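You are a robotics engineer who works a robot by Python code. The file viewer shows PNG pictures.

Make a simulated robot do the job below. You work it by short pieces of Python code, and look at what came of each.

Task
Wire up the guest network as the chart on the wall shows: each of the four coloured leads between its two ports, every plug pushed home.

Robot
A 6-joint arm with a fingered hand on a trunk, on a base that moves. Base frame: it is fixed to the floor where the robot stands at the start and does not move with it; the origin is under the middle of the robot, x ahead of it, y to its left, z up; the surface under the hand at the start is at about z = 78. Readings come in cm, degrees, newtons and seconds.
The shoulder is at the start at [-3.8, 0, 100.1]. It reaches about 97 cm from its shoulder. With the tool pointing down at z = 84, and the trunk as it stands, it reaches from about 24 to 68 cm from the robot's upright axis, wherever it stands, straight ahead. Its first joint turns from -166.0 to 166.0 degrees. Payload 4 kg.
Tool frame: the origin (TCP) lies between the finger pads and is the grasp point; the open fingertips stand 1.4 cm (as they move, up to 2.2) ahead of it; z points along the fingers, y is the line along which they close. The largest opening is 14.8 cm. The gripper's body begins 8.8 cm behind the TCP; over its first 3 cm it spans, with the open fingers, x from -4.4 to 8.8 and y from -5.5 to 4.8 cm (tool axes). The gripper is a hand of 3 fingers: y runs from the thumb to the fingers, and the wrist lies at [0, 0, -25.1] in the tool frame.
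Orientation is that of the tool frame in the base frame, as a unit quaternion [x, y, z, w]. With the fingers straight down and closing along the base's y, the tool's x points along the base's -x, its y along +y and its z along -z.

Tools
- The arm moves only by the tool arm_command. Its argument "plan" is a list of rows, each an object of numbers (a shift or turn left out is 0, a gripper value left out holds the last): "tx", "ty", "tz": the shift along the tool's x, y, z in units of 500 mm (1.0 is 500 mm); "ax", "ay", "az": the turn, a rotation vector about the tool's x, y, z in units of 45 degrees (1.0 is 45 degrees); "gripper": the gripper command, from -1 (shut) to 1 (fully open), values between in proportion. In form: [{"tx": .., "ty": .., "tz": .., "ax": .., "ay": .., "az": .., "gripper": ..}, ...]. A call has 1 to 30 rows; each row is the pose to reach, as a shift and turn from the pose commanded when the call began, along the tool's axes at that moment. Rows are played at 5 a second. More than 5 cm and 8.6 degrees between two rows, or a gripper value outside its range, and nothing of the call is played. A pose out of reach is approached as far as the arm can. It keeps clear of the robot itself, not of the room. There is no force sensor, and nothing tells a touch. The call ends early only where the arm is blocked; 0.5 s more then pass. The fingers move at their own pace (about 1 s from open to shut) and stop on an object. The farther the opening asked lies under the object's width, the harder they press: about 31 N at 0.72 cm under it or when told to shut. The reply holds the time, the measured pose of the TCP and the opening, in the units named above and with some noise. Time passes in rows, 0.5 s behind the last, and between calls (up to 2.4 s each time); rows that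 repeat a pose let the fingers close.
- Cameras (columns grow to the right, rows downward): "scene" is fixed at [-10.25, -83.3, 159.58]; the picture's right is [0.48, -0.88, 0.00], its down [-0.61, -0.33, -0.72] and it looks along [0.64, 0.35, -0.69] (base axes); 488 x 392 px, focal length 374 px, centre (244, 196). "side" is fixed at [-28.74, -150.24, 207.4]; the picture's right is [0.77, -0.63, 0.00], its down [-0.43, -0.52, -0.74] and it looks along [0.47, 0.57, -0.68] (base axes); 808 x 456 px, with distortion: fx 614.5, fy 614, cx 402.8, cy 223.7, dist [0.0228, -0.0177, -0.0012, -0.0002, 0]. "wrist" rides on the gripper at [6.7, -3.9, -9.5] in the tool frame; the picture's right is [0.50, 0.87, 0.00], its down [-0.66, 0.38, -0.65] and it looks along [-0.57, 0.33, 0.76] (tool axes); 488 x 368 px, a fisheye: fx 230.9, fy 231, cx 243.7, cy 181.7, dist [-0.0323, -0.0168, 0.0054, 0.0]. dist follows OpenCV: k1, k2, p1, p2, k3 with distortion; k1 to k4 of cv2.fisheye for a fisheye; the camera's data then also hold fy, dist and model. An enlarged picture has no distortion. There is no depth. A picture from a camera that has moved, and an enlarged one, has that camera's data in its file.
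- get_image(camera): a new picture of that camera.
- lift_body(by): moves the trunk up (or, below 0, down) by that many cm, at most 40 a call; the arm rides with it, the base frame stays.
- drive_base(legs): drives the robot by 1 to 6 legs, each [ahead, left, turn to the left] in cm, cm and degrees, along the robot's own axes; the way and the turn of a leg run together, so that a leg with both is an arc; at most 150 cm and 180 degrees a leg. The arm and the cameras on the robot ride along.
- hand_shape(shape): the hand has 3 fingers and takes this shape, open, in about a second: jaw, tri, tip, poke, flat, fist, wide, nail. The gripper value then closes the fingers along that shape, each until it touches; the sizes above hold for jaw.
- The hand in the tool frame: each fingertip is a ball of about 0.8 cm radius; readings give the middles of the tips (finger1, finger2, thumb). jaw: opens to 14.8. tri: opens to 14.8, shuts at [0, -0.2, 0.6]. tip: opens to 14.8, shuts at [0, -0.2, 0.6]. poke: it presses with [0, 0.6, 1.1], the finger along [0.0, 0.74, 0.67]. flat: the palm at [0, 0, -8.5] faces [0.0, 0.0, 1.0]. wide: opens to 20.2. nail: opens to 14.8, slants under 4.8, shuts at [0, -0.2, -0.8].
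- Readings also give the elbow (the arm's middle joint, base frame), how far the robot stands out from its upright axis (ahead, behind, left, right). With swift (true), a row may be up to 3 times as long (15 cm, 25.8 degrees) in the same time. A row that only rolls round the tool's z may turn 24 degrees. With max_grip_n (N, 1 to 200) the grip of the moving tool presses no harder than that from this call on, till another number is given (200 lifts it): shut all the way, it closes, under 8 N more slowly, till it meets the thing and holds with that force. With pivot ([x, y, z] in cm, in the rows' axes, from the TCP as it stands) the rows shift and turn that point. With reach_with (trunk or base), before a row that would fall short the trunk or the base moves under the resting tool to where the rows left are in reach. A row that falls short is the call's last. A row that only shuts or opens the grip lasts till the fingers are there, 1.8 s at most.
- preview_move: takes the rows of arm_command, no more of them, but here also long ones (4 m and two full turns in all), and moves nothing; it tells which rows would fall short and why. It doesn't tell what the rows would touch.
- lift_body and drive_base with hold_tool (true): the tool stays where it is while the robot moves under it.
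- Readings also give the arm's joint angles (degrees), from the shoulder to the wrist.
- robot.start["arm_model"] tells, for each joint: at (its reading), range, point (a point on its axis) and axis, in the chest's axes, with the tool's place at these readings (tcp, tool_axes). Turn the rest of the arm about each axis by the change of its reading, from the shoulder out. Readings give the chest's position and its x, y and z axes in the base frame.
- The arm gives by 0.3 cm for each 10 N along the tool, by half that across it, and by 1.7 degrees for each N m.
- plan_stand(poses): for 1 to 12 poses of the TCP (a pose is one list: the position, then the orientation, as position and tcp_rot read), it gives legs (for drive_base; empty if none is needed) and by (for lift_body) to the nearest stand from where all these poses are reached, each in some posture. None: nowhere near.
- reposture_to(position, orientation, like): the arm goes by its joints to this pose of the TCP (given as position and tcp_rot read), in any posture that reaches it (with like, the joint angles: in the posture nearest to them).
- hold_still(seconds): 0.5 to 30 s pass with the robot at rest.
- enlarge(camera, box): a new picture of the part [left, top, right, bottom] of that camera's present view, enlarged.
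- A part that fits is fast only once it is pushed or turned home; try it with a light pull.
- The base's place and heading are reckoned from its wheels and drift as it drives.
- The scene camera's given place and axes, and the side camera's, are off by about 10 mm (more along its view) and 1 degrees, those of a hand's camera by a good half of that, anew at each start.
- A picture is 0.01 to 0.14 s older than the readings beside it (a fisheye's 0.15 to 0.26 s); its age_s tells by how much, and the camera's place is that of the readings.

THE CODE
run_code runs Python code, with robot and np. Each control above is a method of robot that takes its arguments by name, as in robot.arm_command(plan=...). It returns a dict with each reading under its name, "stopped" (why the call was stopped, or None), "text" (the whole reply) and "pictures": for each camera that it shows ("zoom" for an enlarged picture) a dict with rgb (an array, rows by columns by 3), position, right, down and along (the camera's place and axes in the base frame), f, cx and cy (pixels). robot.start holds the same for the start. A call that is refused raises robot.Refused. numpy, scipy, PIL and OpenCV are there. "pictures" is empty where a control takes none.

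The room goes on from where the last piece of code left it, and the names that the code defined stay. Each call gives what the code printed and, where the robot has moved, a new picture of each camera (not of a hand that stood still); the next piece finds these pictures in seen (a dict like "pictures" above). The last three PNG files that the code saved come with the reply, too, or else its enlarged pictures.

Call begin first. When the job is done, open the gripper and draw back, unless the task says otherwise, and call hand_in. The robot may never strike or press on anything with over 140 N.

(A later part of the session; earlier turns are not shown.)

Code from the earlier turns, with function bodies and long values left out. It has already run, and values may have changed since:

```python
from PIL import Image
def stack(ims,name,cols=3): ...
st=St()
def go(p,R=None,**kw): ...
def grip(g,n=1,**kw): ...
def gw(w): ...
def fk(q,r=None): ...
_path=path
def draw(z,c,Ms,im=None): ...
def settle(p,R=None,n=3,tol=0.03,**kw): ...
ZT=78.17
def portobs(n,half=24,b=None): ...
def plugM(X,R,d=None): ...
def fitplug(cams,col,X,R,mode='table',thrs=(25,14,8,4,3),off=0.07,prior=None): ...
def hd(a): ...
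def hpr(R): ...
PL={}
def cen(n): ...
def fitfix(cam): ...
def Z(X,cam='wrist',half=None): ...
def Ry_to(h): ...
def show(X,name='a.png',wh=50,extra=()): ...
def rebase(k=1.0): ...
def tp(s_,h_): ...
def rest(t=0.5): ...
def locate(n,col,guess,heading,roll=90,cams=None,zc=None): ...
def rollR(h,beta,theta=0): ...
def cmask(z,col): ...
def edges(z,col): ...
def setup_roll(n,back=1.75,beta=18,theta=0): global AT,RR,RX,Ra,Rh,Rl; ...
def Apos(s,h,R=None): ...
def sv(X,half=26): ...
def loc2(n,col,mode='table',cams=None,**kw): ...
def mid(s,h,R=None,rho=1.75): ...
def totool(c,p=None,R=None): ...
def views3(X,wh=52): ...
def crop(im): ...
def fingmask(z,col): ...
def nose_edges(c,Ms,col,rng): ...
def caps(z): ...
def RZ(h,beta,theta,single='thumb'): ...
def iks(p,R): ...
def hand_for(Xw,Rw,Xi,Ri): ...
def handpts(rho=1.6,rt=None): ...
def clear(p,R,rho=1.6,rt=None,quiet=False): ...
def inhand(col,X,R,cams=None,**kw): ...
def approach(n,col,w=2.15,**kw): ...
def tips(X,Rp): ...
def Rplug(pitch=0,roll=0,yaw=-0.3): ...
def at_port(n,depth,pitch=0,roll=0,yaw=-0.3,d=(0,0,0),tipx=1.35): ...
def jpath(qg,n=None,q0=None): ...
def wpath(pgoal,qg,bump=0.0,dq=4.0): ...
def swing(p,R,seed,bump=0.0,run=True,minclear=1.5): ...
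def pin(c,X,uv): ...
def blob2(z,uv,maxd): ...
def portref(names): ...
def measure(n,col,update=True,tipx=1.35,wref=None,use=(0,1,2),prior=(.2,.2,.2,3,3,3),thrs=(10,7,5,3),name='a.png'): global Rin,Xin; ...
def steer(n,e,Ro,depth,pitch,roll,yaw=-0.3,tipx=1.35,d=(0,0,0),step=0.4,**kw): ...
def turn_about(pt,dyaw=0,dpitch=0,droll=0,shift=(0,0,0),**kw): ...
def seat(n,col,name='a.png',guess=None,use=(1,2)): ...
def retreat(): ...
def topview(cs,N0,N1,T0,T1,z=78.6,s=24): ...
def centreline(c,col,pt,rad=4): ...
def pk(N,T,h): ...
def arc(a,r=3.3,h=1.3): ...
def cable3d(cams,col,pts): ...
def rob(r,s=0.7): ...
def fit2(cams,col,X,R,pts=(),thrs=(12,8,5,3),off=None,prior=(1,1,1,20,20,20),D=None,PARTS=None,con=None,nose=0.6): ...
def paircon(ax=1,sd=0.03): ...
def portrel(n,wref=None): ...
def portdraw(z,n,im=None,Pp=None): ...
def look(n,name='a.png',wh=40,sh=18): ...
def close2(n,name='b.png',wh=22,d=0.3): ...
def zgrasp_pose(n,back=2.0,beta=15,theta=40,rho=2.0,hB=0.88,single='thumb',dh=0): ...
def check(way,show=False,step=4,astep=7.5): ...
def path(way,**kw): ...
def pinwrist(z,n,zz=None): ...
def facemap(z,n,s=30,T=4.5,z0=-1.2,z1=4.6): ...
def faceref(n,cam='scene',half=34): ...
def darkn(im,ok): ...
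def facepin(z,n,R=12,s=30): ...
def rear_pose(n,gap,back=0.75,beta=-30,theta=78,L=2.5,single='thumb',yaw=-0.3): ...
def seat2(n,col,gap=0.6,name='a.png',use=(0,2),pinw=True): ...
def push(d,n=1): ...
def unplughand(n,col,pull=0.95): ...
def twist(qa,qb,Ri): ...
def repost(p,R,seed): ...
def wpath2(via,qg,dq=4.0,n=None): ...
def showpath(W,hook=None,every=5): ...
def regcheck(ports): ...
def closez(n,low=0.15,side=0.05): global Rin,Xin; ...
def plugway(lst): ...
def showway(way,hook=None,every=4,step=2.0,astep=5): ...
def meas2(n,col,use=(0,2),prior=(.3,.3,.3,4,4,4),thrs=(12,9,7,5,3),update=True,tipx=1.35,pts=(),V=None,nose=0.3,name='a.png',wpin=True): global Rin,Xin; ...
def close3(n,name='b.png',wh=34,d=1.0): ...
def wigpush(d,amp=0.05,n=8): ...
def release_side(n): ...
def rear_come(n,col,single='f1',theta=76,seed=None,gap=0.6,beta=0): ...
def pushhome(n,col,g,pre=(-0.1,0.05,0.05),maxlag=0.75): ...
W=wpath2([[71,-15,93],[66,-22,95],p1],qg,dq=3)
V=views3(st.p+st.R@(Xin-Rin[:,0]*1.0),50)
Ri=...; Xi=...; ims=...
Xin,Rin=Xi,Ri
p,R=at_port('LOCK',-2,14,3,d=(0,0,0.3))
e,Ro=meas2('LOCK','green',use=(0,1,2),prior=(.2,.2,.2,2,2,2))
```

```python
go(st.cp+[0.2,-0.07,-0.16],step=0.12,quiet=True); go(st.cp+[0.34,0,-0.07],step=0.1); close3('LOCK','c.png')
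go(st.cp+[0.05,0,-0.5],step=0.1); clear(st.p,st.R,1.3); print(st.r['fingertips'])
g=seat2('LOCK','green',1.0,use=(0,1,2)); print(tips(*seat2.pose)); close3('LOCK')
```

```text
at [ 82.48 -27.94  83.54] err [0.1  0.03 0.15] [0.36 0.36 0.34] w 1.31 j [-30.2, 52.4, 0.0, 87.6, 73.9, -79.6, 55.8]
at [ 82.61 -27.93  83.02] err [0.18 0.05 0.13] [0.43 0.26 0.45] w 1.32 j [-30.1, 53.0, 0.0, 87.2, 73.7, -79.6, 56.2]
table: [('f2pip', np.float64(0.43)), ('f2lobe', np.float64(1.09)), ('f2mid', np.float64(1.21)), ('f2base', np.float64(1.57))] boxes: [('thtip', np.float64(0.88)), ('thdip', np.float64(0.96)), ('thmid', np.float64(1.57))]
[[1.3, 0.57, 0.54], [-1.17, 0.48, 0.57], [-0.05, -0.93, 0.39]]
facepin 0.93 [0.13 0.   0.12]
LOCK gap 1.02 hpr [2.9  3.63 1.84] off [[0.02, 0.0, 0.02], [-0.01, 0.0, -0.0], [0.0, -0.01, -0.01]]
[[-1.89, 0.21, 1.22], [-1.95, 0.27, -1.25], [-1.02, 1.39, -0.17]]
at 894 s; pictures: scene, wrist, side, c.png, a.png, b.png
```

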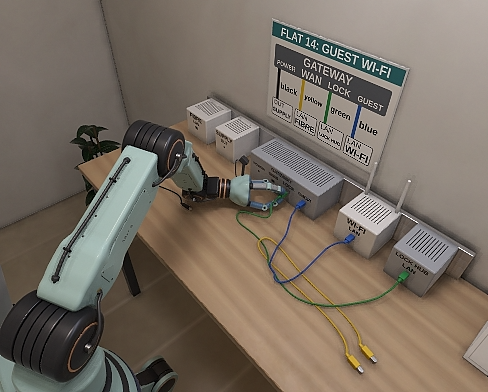

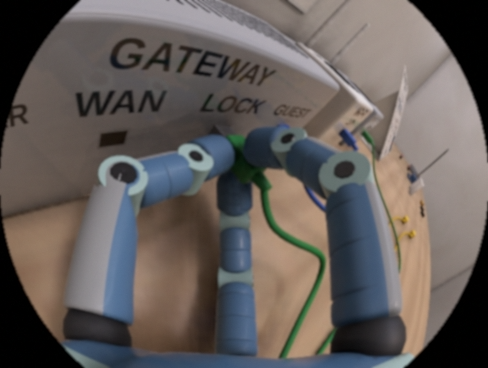

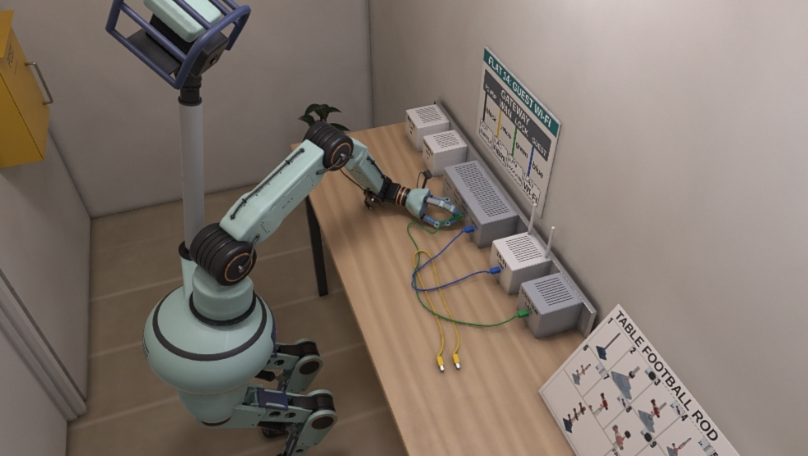

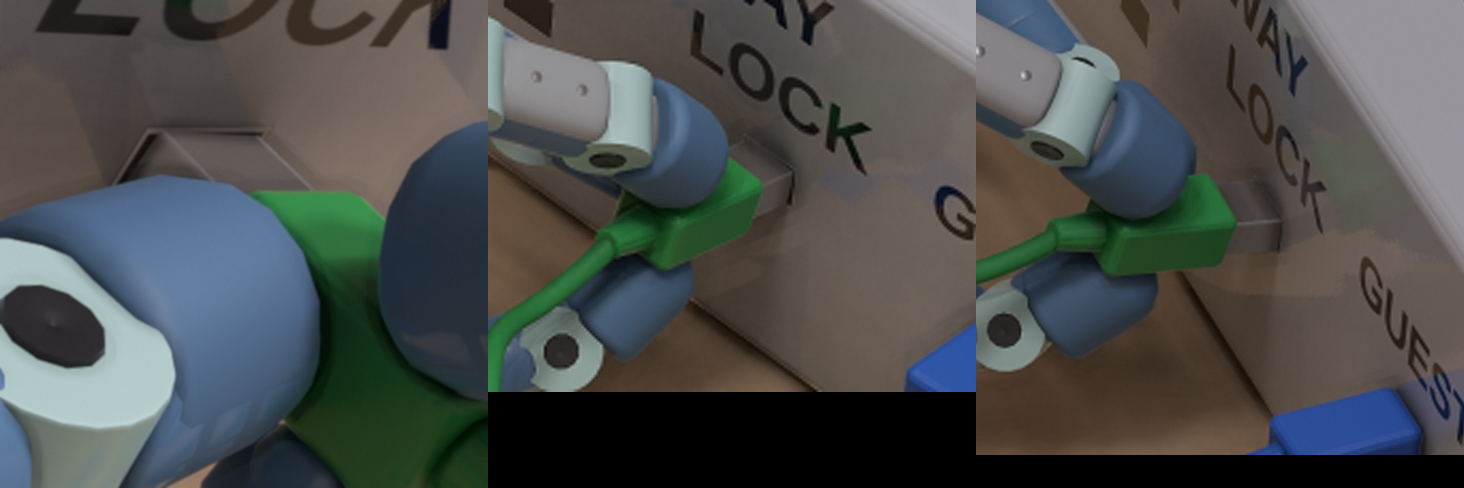

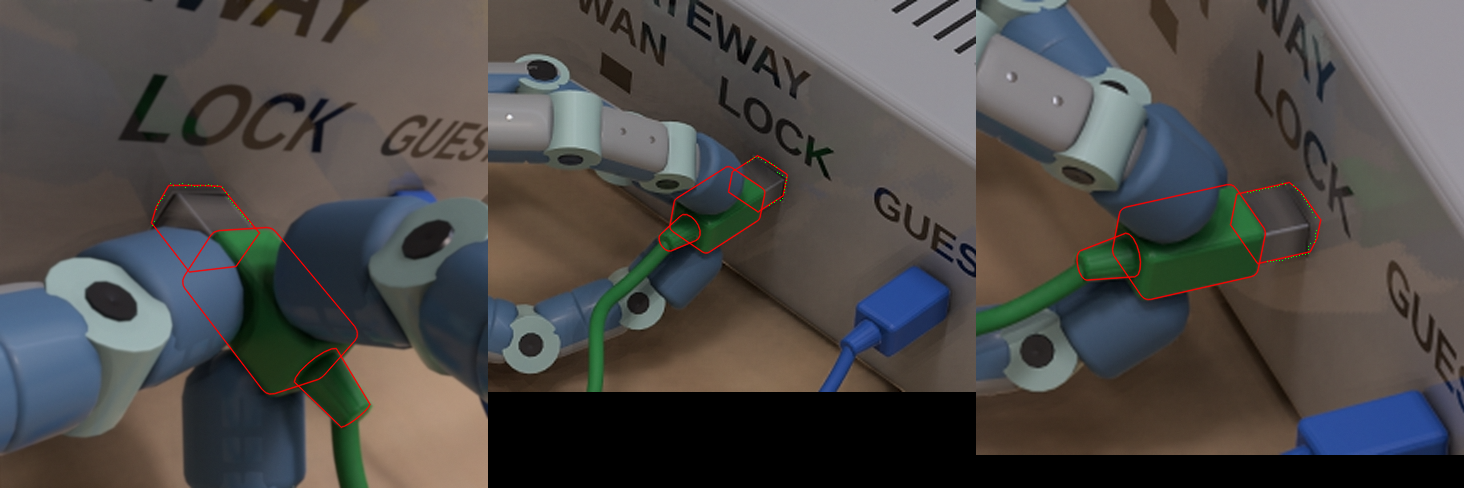

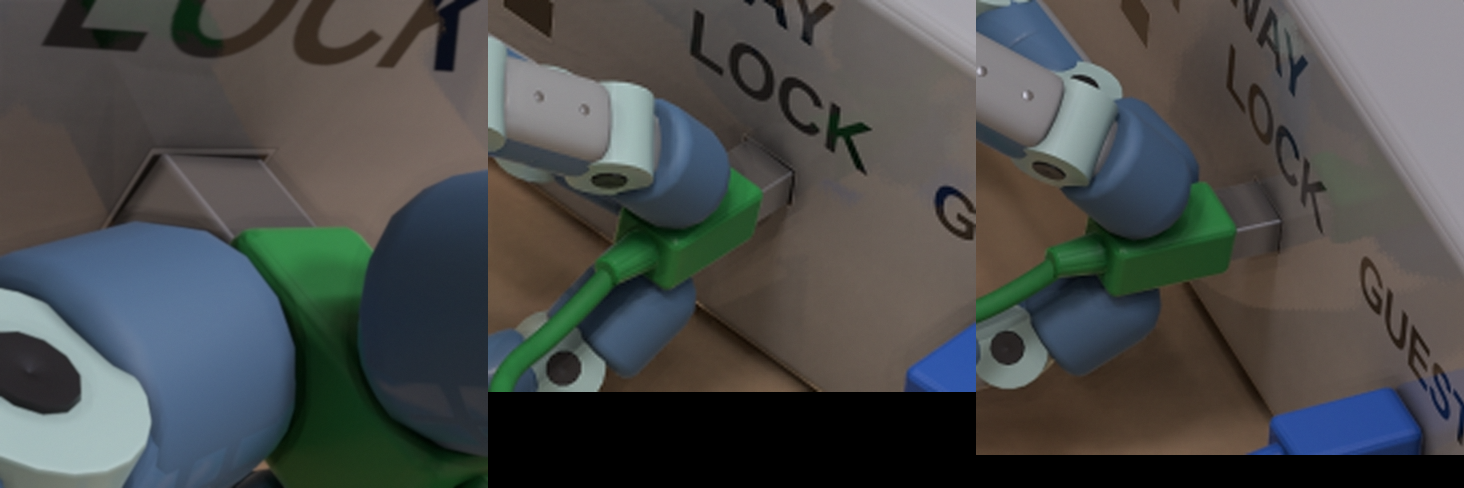

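```python
go(st.cp+[0.0,0.13,-0.15],step=0.1,quiet=True)
grip(gw(1.0),2,max_grip_n=6)
wigpush(0.45,0.04)
g=seat2('LOCK','green',0.7,use=(0,1,2)); print(tips(*seat2.pose))
```

```text
grip 1.29 [[1.2, 0.68, 0.51], [-1.17, 0.48, 0.57], [0.01, -0.83, 0.33]] None
at [ 83.07 -27.8   82.8 ] err [0.19 0.04 0.06] [0.24 0.14 0.46] w 1.24 j [-30.0, 53.7, 0.0, 86.0, 73.7, -79.4, 55.6]
[[1.2, 0.68, 0.51], [-1.17, 0.48, 0.57], [-0.01, -0.84, 0.23]]
facepin 0.85 [-0.06 -0.08  0.05]
LOCK gap 0.67 hpr [ 0.51 -0.76  1.19] off [[0.02, 0.01, 0.02], [-0.01, 0.0, -0.01], [-0.0, -0.01, -0.01]]
[[-1.81, 0.16, 1.13], [-1.95, 0.29, -1.24], [-1.16, 1.48, -0.17]]
at 898 s; pictures: scene, wrist, side, a.png
```

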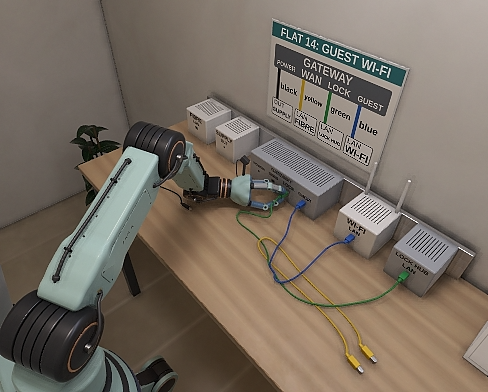

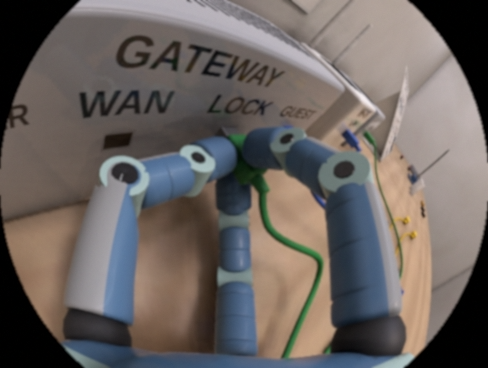

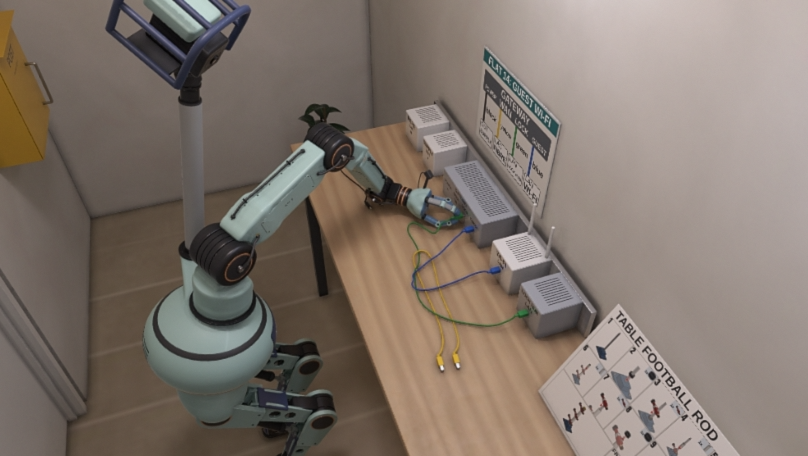

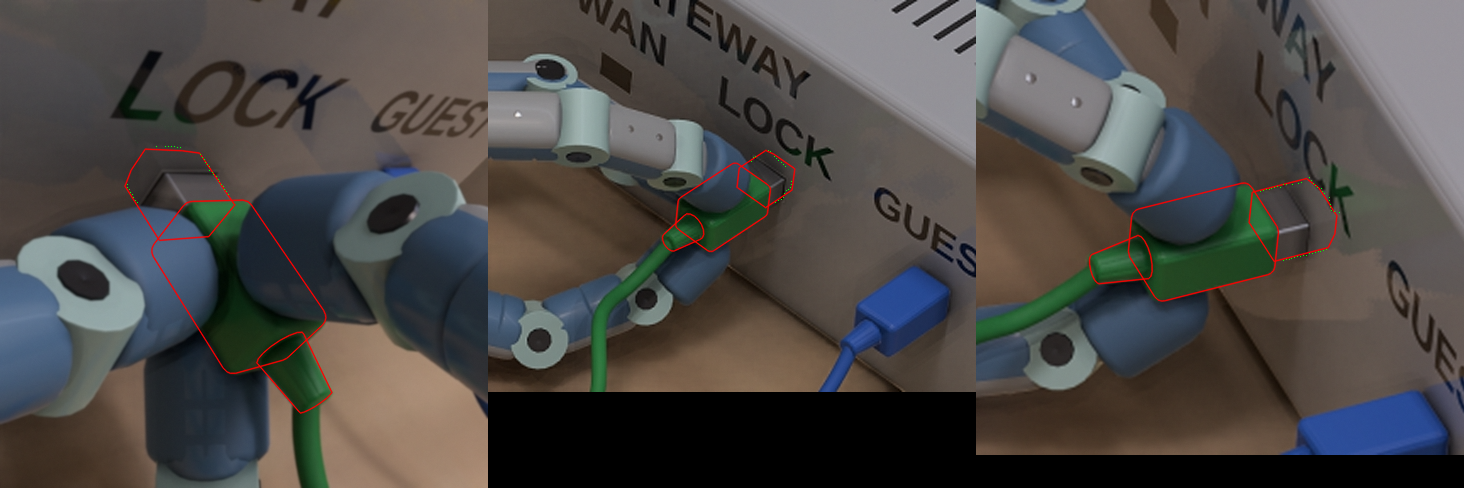

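```python
wigpush(0.15,0.03,4)
release_side('LOCK')
g=seat2('LOCK','green',0.6,use=(1,2),name='b.png')
g,c=rear_come('LOCK','green',gap=g)
```

```text
at [ 83.16 -27.83  82.71] err [ 0.13  0.01 -0.03] [0.25 0.21 0.5 ] w 1.28 j [-30.0, 53.8, 0.0, 85.7, 73.8, -79.3, 55.3]
[[1.2, 0.68, 0.51], [-1.17, 0.48, 0.57], [-0.01, -0.84, 0.23]]
grip 1.87 [[1.4, 0.73, 0.53], [-1.48, 0.74, 0.54], [-0.03, -1.53, 0.54]] None
grip 2.41 [[1.65, 0.92, 0.58], [-1.73, 0.92, 0.64], [0.01, -1.94, 0.43]] None
grip 2.59 [[1.81, 1.11, 0.58], [-1.86, 0.97, 0.53], [0.02, -2.13, 0.59]] None
at [ 76.21 -24.35  95.24] err [ 0.26 -0.06  0.28] [ 0.25 -0.05  0.63] w 2.59 j [-38.3, 34.6, 0.0, 99.4, 82.9, -81.4, 45.6]
LOCK gap 0.60 hpr [-1.69  0.15 -1.6 ] off [[-0.01, 0.0, -0.0], [0.01, -0.01, -0.0]]
table: [('thpip', np.float64(2.3)), ('f2pip', np.float64(2.3)), ('f2dip', np.float64(2.31)), ('thdip', np.float64(2.31))] boxes: [('f1tip', np.float64(2.63)), ('thtip', np.float64(3.43)), ('f2tip', np.float64(3.43))]
at [ 81.38 -28.74  83.09] err [0.34 0.07 0.1 ] [0.18 0.25 0.2 ] w 2.6 j [-14.7, 37.8, 0.0, 117.9, 15.7, -63.6, 53.6]
rest [ 81.38 -28.73  83.12] fk [ 81.26 -28.86  82.88] cmd [ 81.04 -28.81  82.99]
facepin 0.83 [ 0.09  0.23 -0.05]
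LOCK gap 0.61 hpr [-2.41 -0.21 -0.15] off [[0.01, 0.01, 0.02], [-0.01, -0.01, -0.01]]
tip centre in plug frame [-2.99  0.15  0.08]
at 914 s; pictures: scene, wrist, side, b.png, a.png
```

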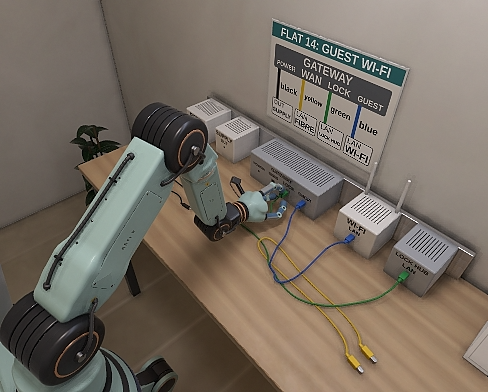

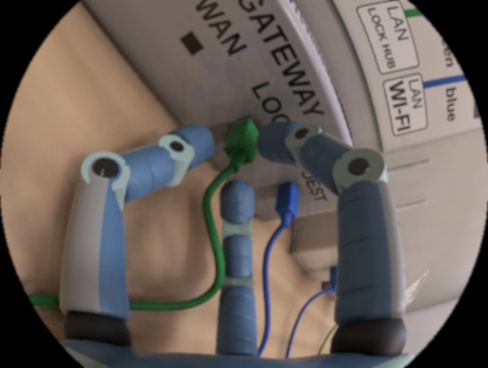

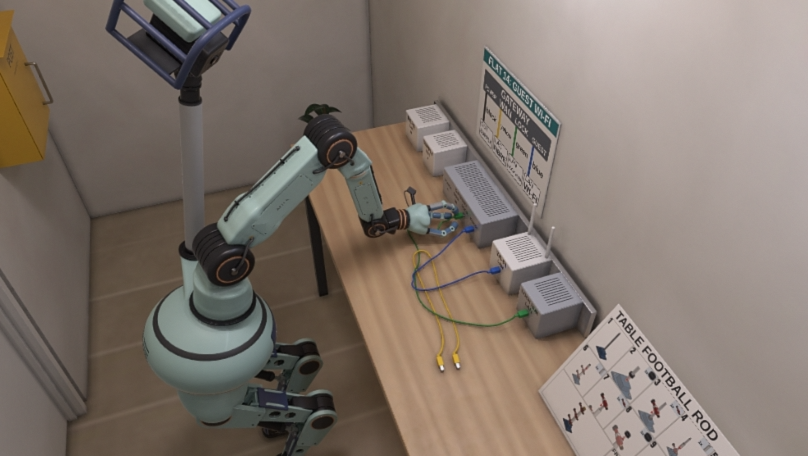

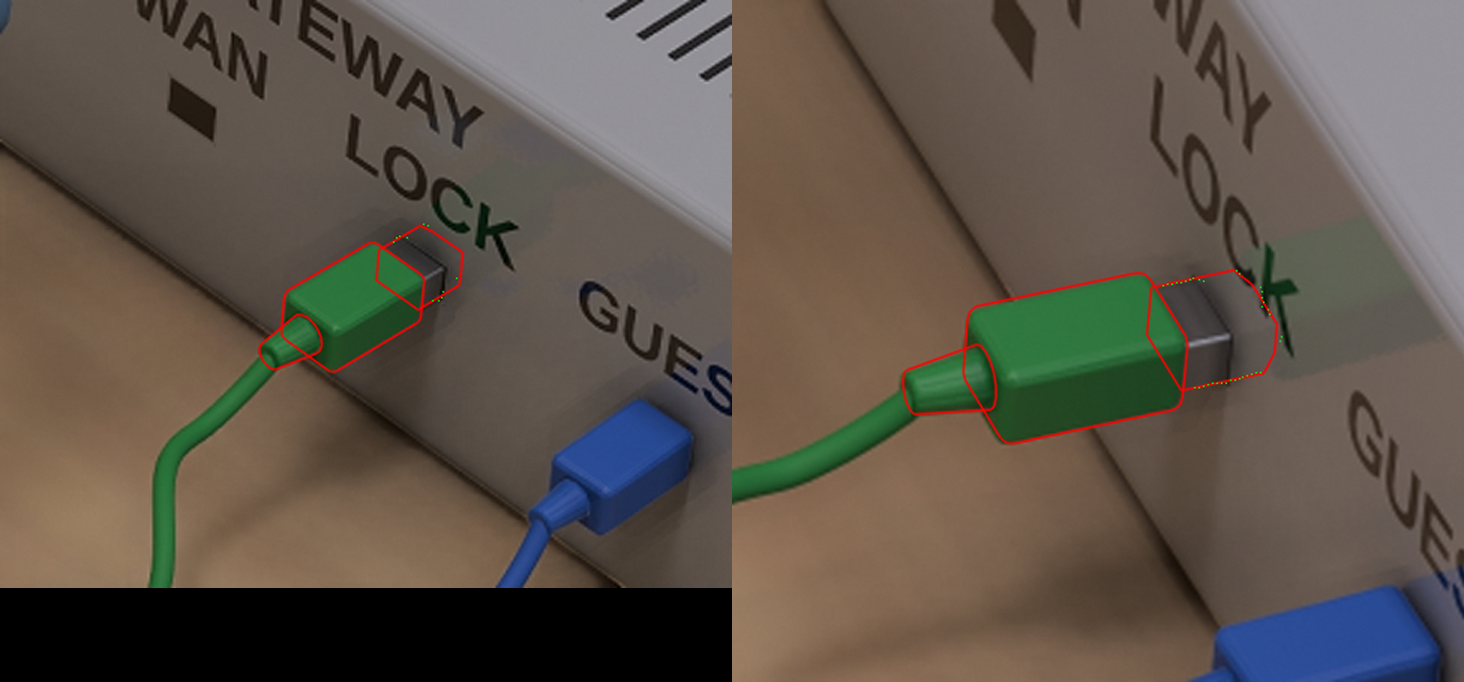

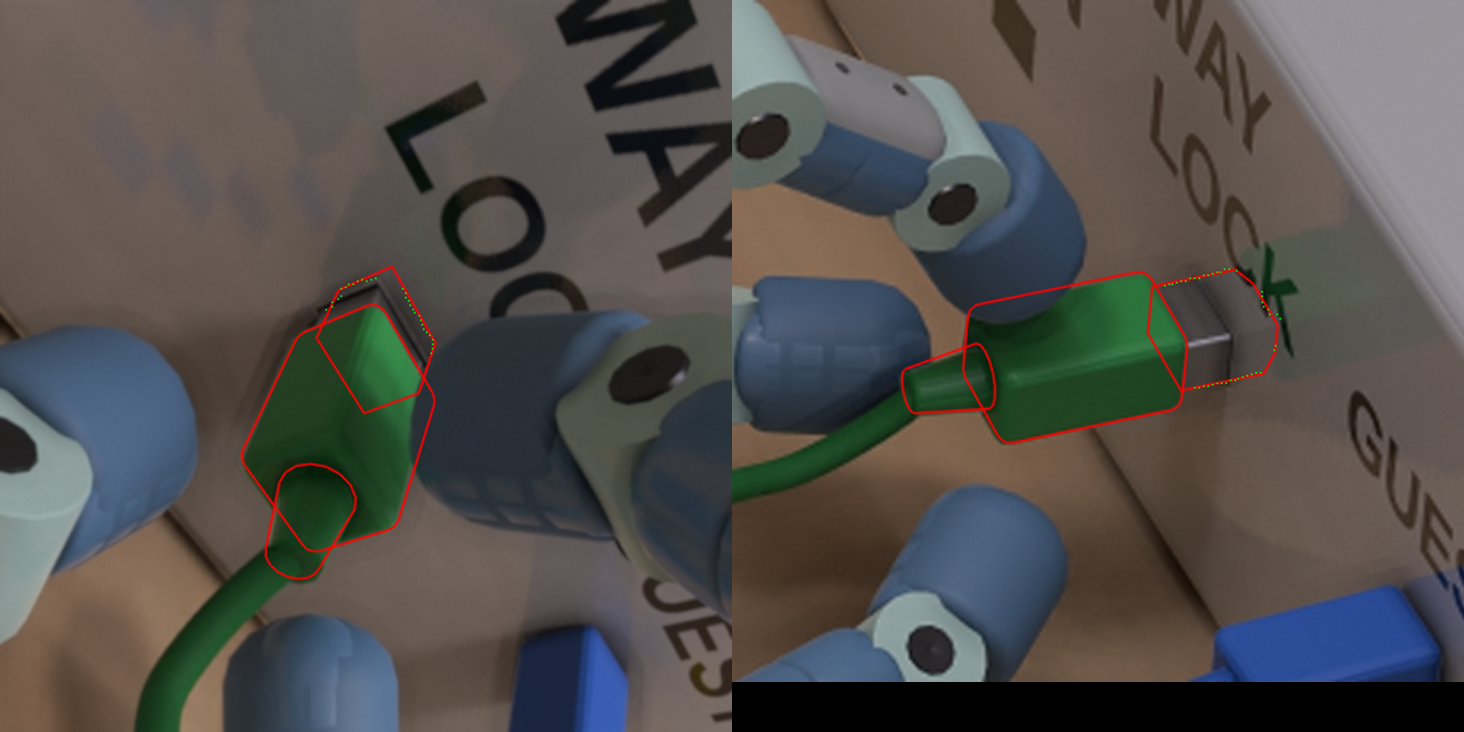

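```python
def zero():
    """take the standing offset between command and reading out of the command"""
    ps=[st.p.copy(),fk(st.r['joint angles'])[0]]; st.cp=np.mean(ps,0); st.cR=st.R.copy()
zero()
g=pushhome('LOCK','green',g,pre=(-0.42,-0.25,-0.05))
```

```text
grip 1.26 [[1.27, 0.7, 0.58], [-1.12, 0.7, 0.53], [0.03, -1.4, 0.65]] None
grip 0.01 [[0.8, 0.5, 0.54], [-0.91, 0.59, 0.65], [0.06, -0.76, 0.68]] None
lag [ 0.44 -0.04 -0.12] tips [[0.8, 0.5, 0.54], [-0.91, 0.59, 0.65], [0.06, -0.76, 0.68]] 0.01
lag [ 0.69 -0.07 -0.02] tips [[0.72, 0.45, 0.6], [-0.91, 0.59, 0.65], [0.06, -0.76, 0.68]] 0.01
facepin 0.85 [ 0.04  0.09 -0.  ]
LOCK gap 0.42 hpr [ 3.03  0.11 -1.21] off [[0.0, 0.01, -0.01], [-0.0, 0.0, 0.0]]
lag [ 0.57 -0.1   0.02] tips [[0.67, 0.39, 0.53], [-0.91, 0.59, 0.65], [0.06, -0.76, 0.68]] 0.01
facepin 0.82 [0.06 0.11 0.02]
LOCK gap 0.11 hpr [ 2.78  0.48 -0.98] off [[0.03, 0.03, 0.03], [-0.01, -0.01, -0.01]]
lag [ 0.66 -0.01 -0.06] tips [[0.67, 0.39, 0.53], [-0.91, 0.59, 0.65], [0.06, -0.76, 0.68]] 0.01
facepin 0.82 [ 0.09  0.22 -0.02]
LOCK gap -0.01 hpr [ 2.51  0.07 -1.3 ] off [[0.0, 0.01, 0.0], [-0.0, 0.0, 0.0]]
at 920 s; pictures: scene, wrist, side, a.png
```

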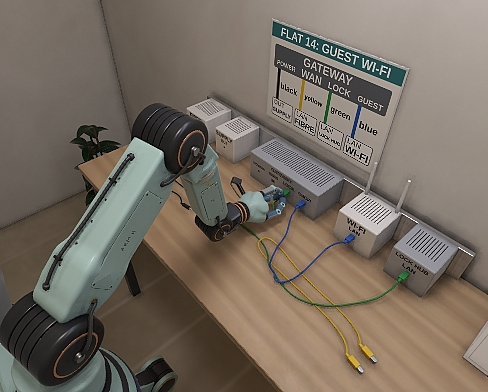

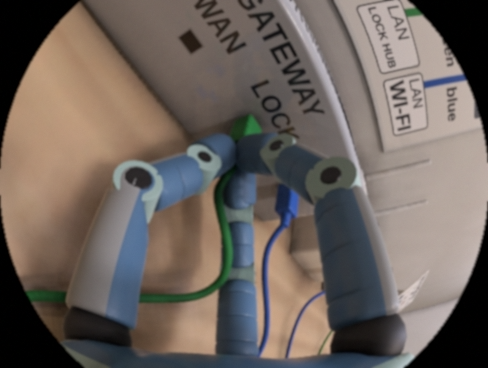

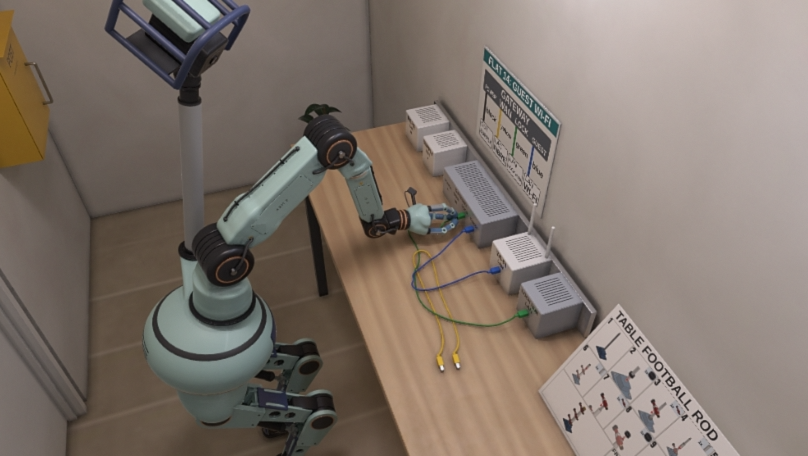

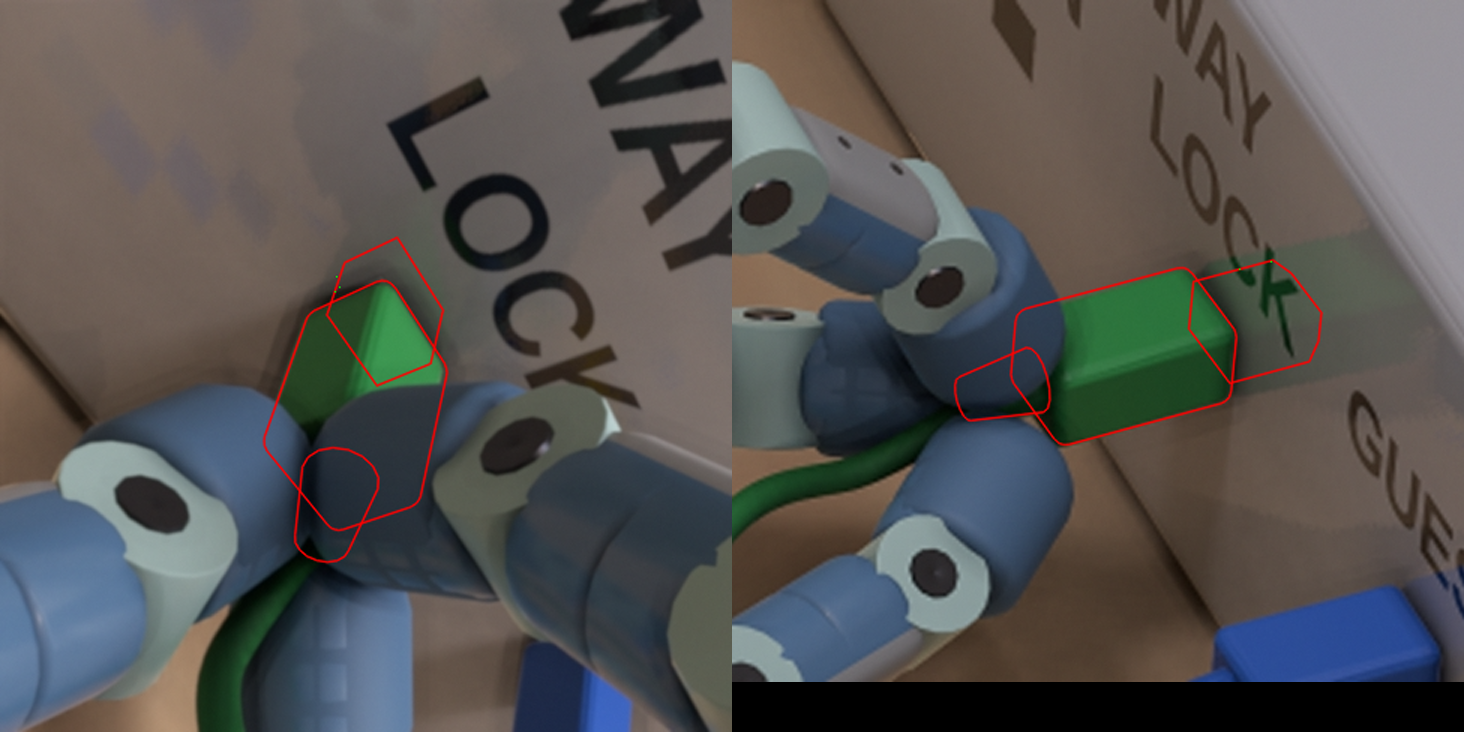

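```python
go(st.cp+[0.1,0.12,0],step=0.1)
unplughand('LOCK','green',pull=(st.cp-st.p)[0]+0.15)
g=seat2('LOCK','green',0.0,use=(1,2),name='b.png')
```

```text
at [ 81.47 -28.93  83.02] err [-0.73 -0.01  0.07] [-0.04  0.08 -0.03] w 0.01 j [-14.5, 37.9, 0.0, 117.4, 15.5, -63.0, 53.6]
lag at pull [ 0.05 -0.04  0.07]
grip 2.96 [[1.89, 1.12, 0.64], [-1.91, 1.16, 0.44], [-0.05, -2.21, 0.6]] None
at [ 76.35 -28.84  91.97] err [0.03 0.08 0.02] [-0.11  0.09  0.06] w 2.95 j [-17.2, 21.2, 0.0, 129.9, 19.2, -59.4, 50.9]
LOCK gap -0.03 hpr [ 0.86 -0.17 -1.88] off [[-0.01, 0.01, -0.0], [0.01, -0.01, -0.0]]
at 927 s; pictures: scene, wrist, side, b.png
```

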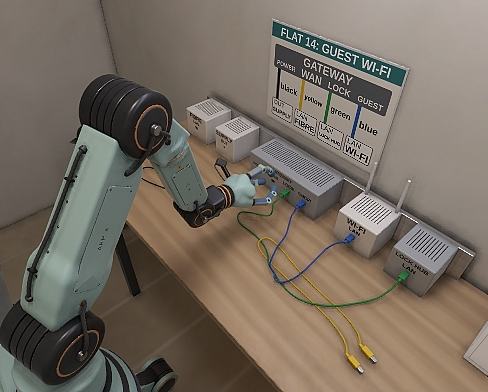

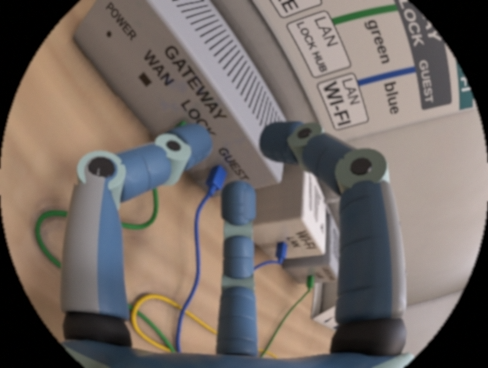

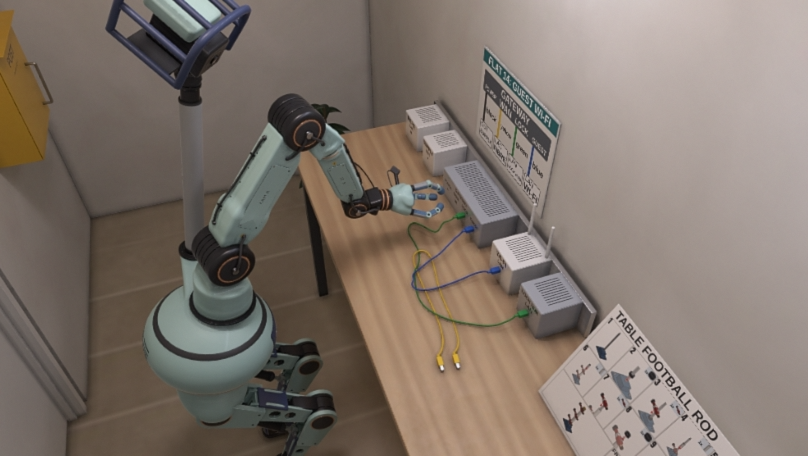

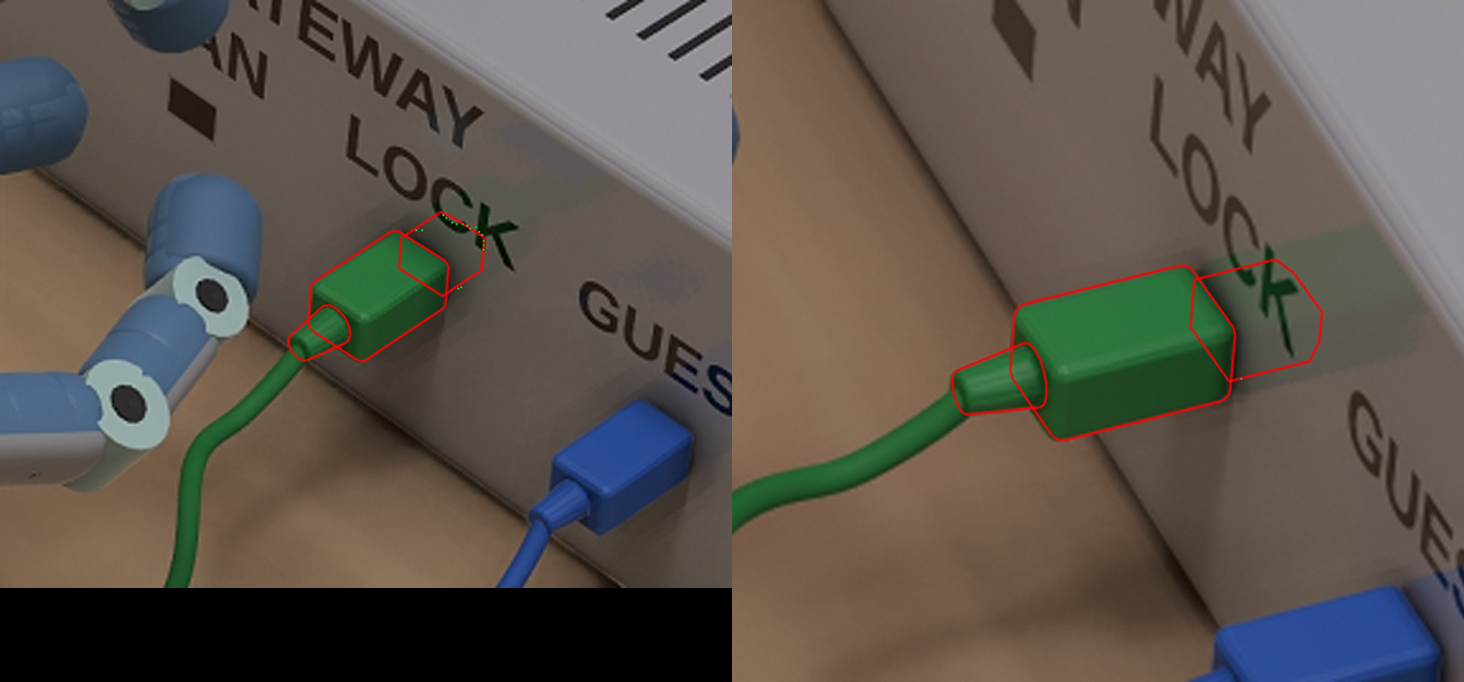

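```python
cs=Z([68,-48,78.6],'side',120); tv=topview(cs,52,88,-82,-15,s=20); Image.fromarray(tv).save('a.png')
a=Z([66,-42,78.6],'side',32); b=Z([66,-42,78.6],'scene',34); c=Z([66,-60,78.6],'side',36)
stack([crop(a['rgb']),b['rgb'],crop(c['rgb'])],'b.png')
c1=[Z([62,-73,79],'side',26),Z([62,-73,79],'scene',26)]
i1=locate('yA','yellow',(63.9,-73.1),-100,cams=c1); i2=locate('yB','yellow',(60,-72.5),-100,cams=c1); stack([crop(i) for i in i1+i2],'c.png',4)
```

```text
yA [ 63.68 -74.58  78.78] [-100.04   -0.     90.  ]
yB [ 59.78 -73.92  78.7 ] [-99.74   0.    90.  ]
at 927 s; pictures: a.png, b.png, c.png
```

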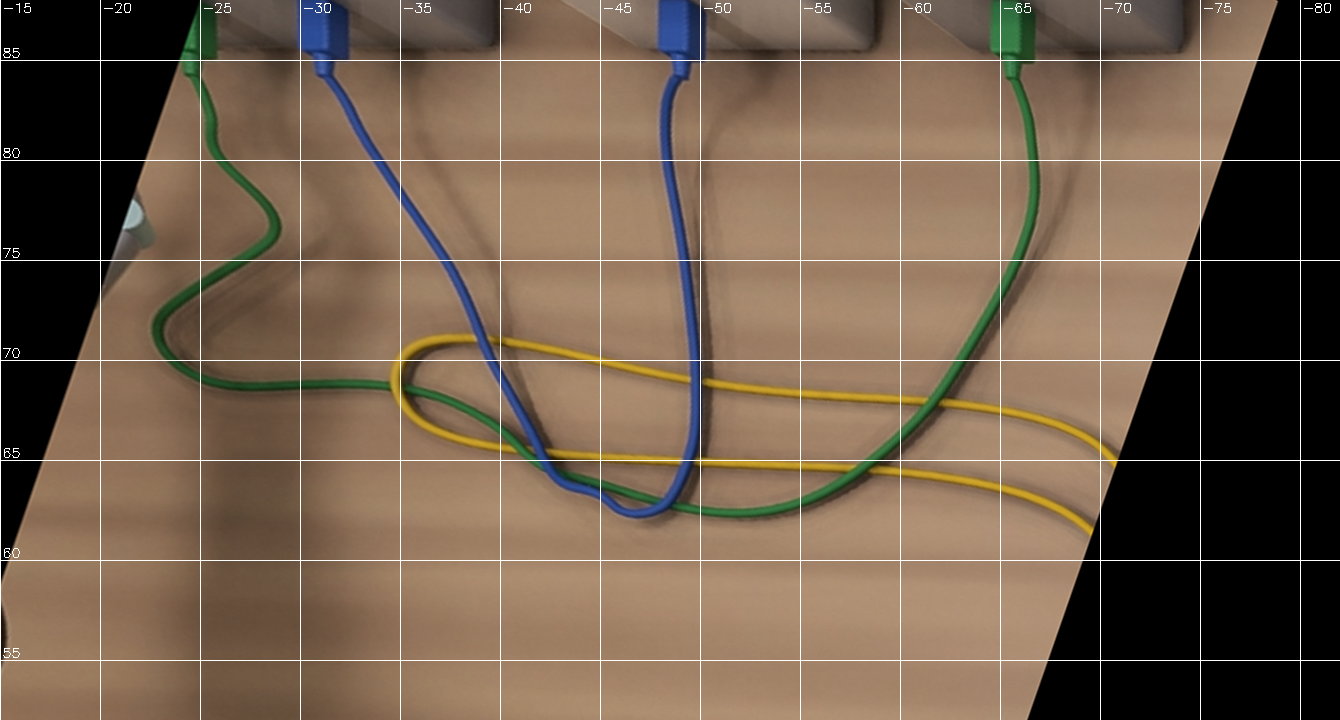

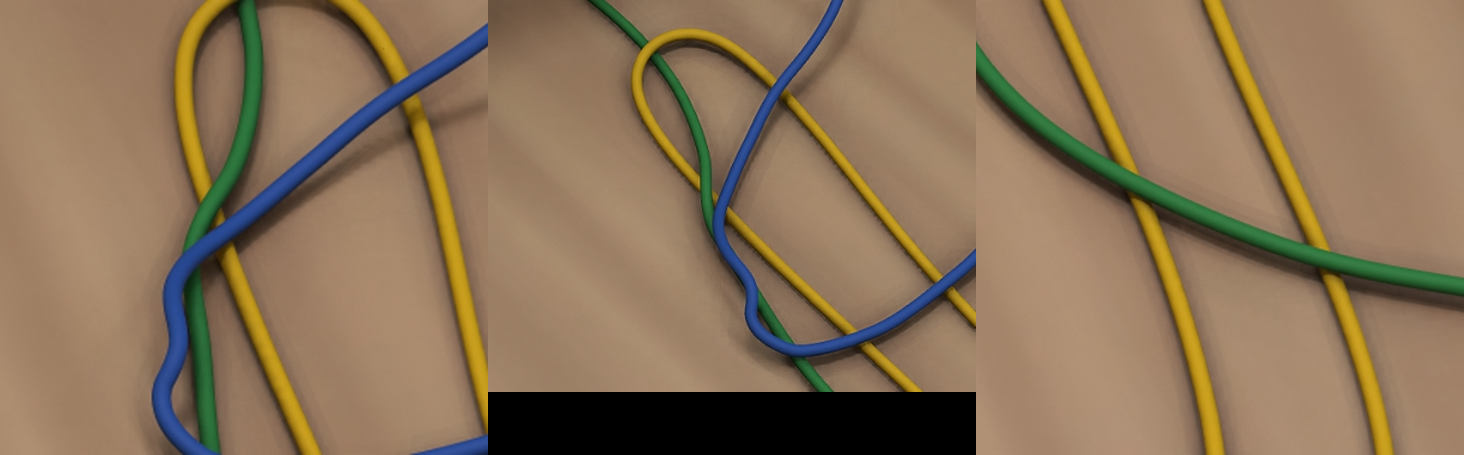

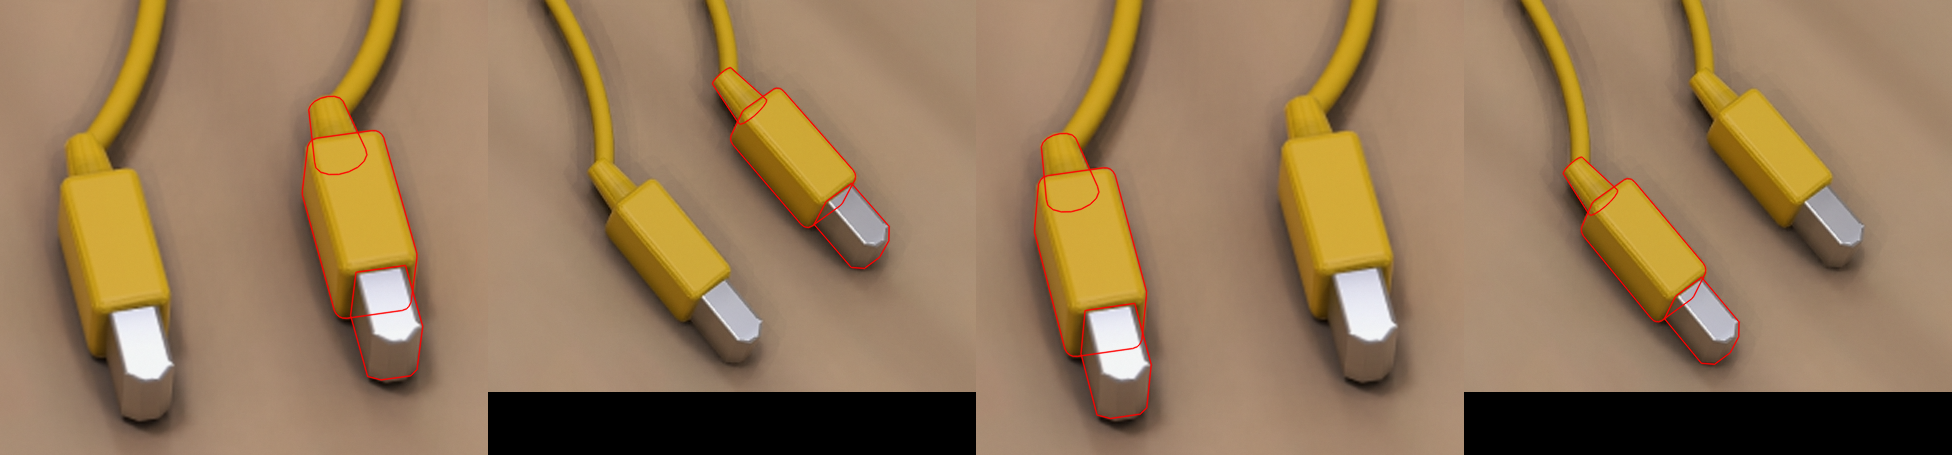

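```python
PL['yB']=(np.array([59.78,-73.85,ZT+0.75]),PL['yB'][1])
KW=dict(beta=0,theta=48,hB=1.0,back=2.05,single='thumb')
p,R=zgrasp_pose('yB',**KW); clear(p,R,1.9); S=iks(p,R); print(S); seed=[s for s in S if s[5]>0][0]
go(st.cp+[-4,-6,9],step=3,quiet=True)
repost(p+[2,8,18],R,seed)
go(p+[0,0,3.2],R,step=2)
ims=approach('yB','yellow',w=2.15,**KW); stack(ims+[sv(cen('yB'),26)],'a.png')
```

```text
table: [('f1tip', np.float64(0.01)), ('f2tip', np.float64(0.01)), ('f2dip', np.float64(0.4)), ('f1dip', np.float64(0.4))] boxes: [('wrist', np.float64(17.7)), ('f2lobe', np.float64(18.87)), ('w1', np.float64(18.87))]
[[16, 33, 0, 106, -68, 49, -41], [16, 33, 0, 106, 112, -49, 138]]
repost [ 62.18 -63.84  98.13] [0.06 0.02 0.02] [7.0, 14.2, 0.0, 100.7, -51.7, 67.5, -60.9] None
at [ 59.89 -71.83  83.3 ] err [-0.23  0.04 -0.01] [ 0.12 -0.09 -0.25] w 2.94 j [16.2, 28.6, 0.0, 106.3, -64.9, 50.5, -45.8]
table: [('f1tip', np.float64(0.02)), ('f2tip', np.float64(0.02)), ('f2dip', np.float64(0.41)), ('f1dip', np.float64(0.41))] boxes: [('wrist', np.float64(17.7)), ('f2lobe', np.float64(18.87)), ('w1', np.float64(18.87))]
grip 2.55 [[1.85, 1.03, 0.67], [-1.81, 1.02, 0.54], [-0.04, -2.06, 0.72]] None
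grip 2.02 [[1.41, 0.93, 0.69], [-1.48, 0.92, 0.64], [-0.06, -1.82, 0.58]] None
rest [ 60.11 -71.73  82.66] fk [ 59.98 -71.61  82.55] cmd [ 60.16 -71.65  82.51]
yB [ 59.78 -73.64  78.87] [-100.03    0.     90.  ] sd [0.07 0.07 0.07 1.   1.   0.21]
rest [ 60.2  -71.55  80.03] fk [ 60.17 -71.65  80.13] cmd [ 60.13 -71.66  80.11]
yB [ 59.86 -73.7   78.88] [-100.11    0.     90.  ] sd [0.07 0.07 0.05 1.   1.   0.14]
tips [[-2.3, 0.13, 1.59], [-2.37, -0.0, -1.53], [-0.54, 2.12, -0.03]]
at 939 s; pictures: scene, wrist, side, a.png
```

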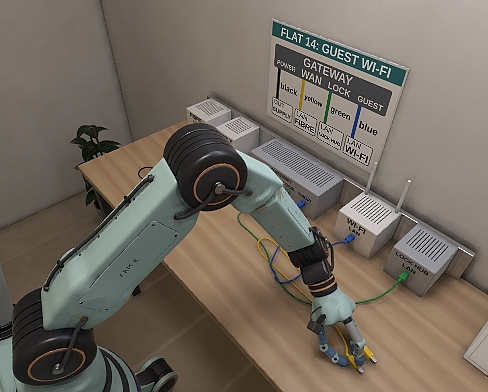

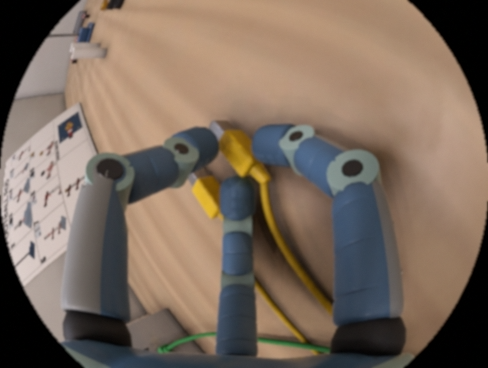

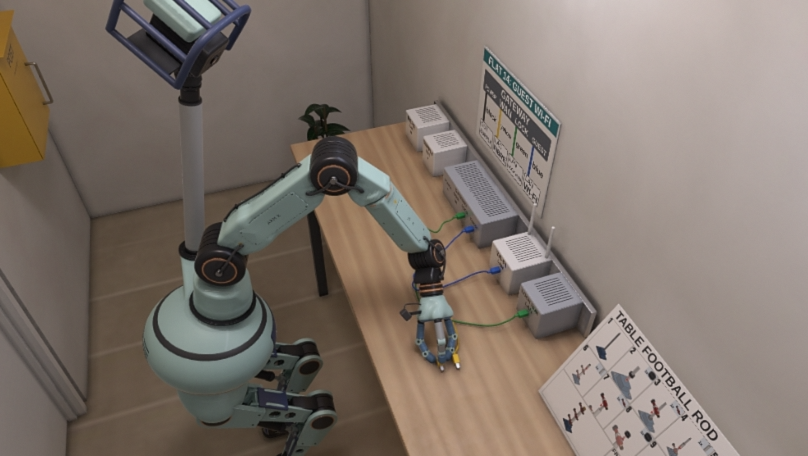

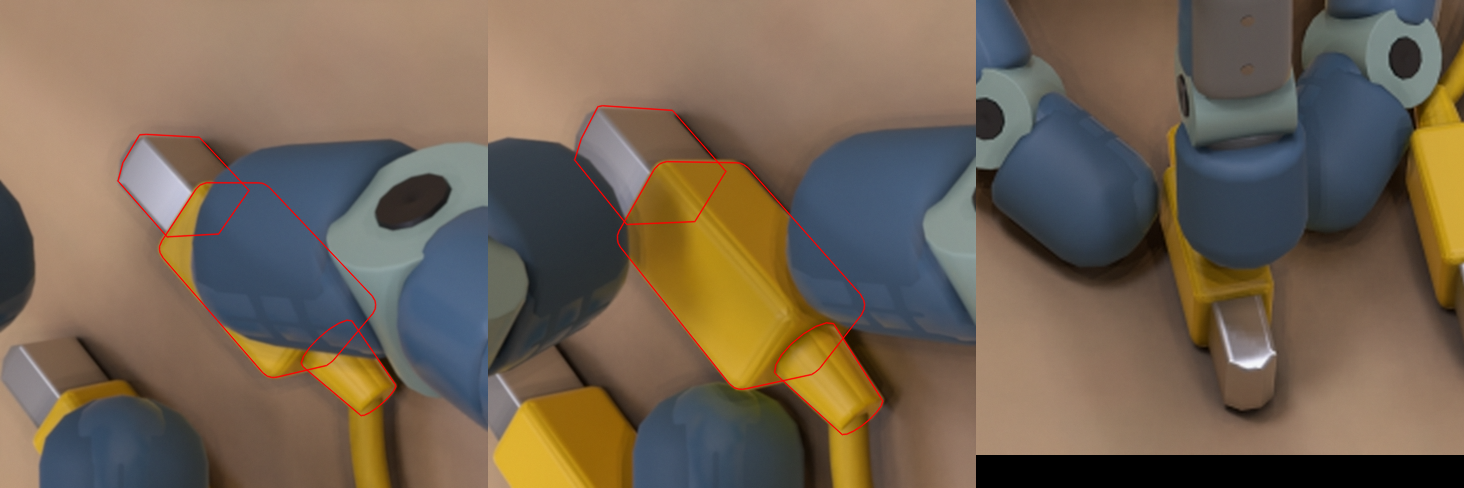

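```python
go(st.cp+hd(-100)*0.25,step=0.2,quiet=True)
a=closez('yB',low=0.1,side=0)
go(st.cp+[0,0,1.5],step=0.5,quiet=True); go(st.cp+[-2,1,3],step=1.0)
z=Z(st.p+st.R@(Xin-Rin[:,0]*1.0),'wrist',48); stack([a,draw(z,z,plugM(st.p+st.R@Xin,st.R@Rin))],'a.png')
way=plugway([([52,-65,85],-130,3,90),([48.5,-50,87],-165,10,90),([48.5,-35,89],-200,12,90),([53,-22,91],-240,8,90),([60,-17,93],-275,5,90)])
showway(way,np.array([69,-35,78.5]))
```

```text
grip 1.76 [[1.59, 0.92, 0.68], [-1.43, 0.97, 0.61], [-0.02, -1.73, 0.57]] None
grip 1.37 [[1.39, 0.77, 0.57], [-1.39, 0.77, 0.58], [0.01, -1.48, 0.58]] None
grip 1.01 [[1.34, 0.7, 0.71], [-1.25, 0.74, 0.64], [-0.03, -1.36, 0.6]] None
[[-1.76, -0.09, 1.26], [-1.85, -0.07, -1.33], [-0.48, 1.53, -0.11]]
[ 0.   -0.54  1.97]
at [ 58.17 -71.    84.44] err [ 0.09 -0.09 -0.07] [-0.27  0.24  0.02] w 1.12 j [15.7, 25.5, 0.0, 110.4, -65.7, 50.7, -44.3]
[ 57. -70.  85.] j [ 15.  25. 110. -61.  54. -44.] e 0.0 hpr [-105.    1.   90.] clear [ 4.8 20.9] len 37
[ 54. -65.  86.] j [ 12.  25. 106. -44.  66. -40.] e 0.0 hpr [-125.    3.   90.] clear [ 5.8 19.8] len 34
[ 52. -58.  87.] j [  9.  24. 103. -30.  75. -31.] e 0.0 hpr [-143.    6.   91.] clear [ 6.8 20. ] len 30
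[ 50. -51.  88.] j [  7.  21. 104. -16.  80. -20.] e 0.0 hpr [-161.    9.   90.] clear [ 8.  21.5] len 26
[ 50. -44.  89.] j [  5.  19. 104.  -4.  83.  -6.] e 0.0 hpr [-178.   11.   90.] clear [ 9.  22.6] len 24
[ 50. -37.  90.] j [  2.  17. 106.   8.  82.   9.] e 0.0 hpr [164.  12.  90.] clear [10.1 24.1] len 22
[ 51. -32.  91.] j [ -0.  16. 106.  20.  80.  23.] e 0.0 hpr [147.  11.  90.] clear [10.9 24.8] len 22
[ 53. -26.  92.] j [ -2.  14. 108.  31.  75.  36.] e 0.0 hpr [129.   9.  90.] clear [11.8 25.2] len 23
[ 55. -22.  93.] j [ -3.  12. 112.  42.  68.  47.] e 0.0 hpr [111.   7.  90.] clear [12.7 24.4] len 23
[ 58. -20.  94.] j [ -4.   9. 115.  52.  58.  56.] e 0.0 hpr [94.  6. 90.] clear [13.6 22.7] len 24
[ 60. -19.  94.] j [ -6.   8. 117.  57.  52.  60.] e 0.0 hpr [85.  5. 90.] clear [14.1 22. ] len 24
rows 39 max jump 5.135337899075367
at 946 s; pictures: scene, wrist, side, a.png
```

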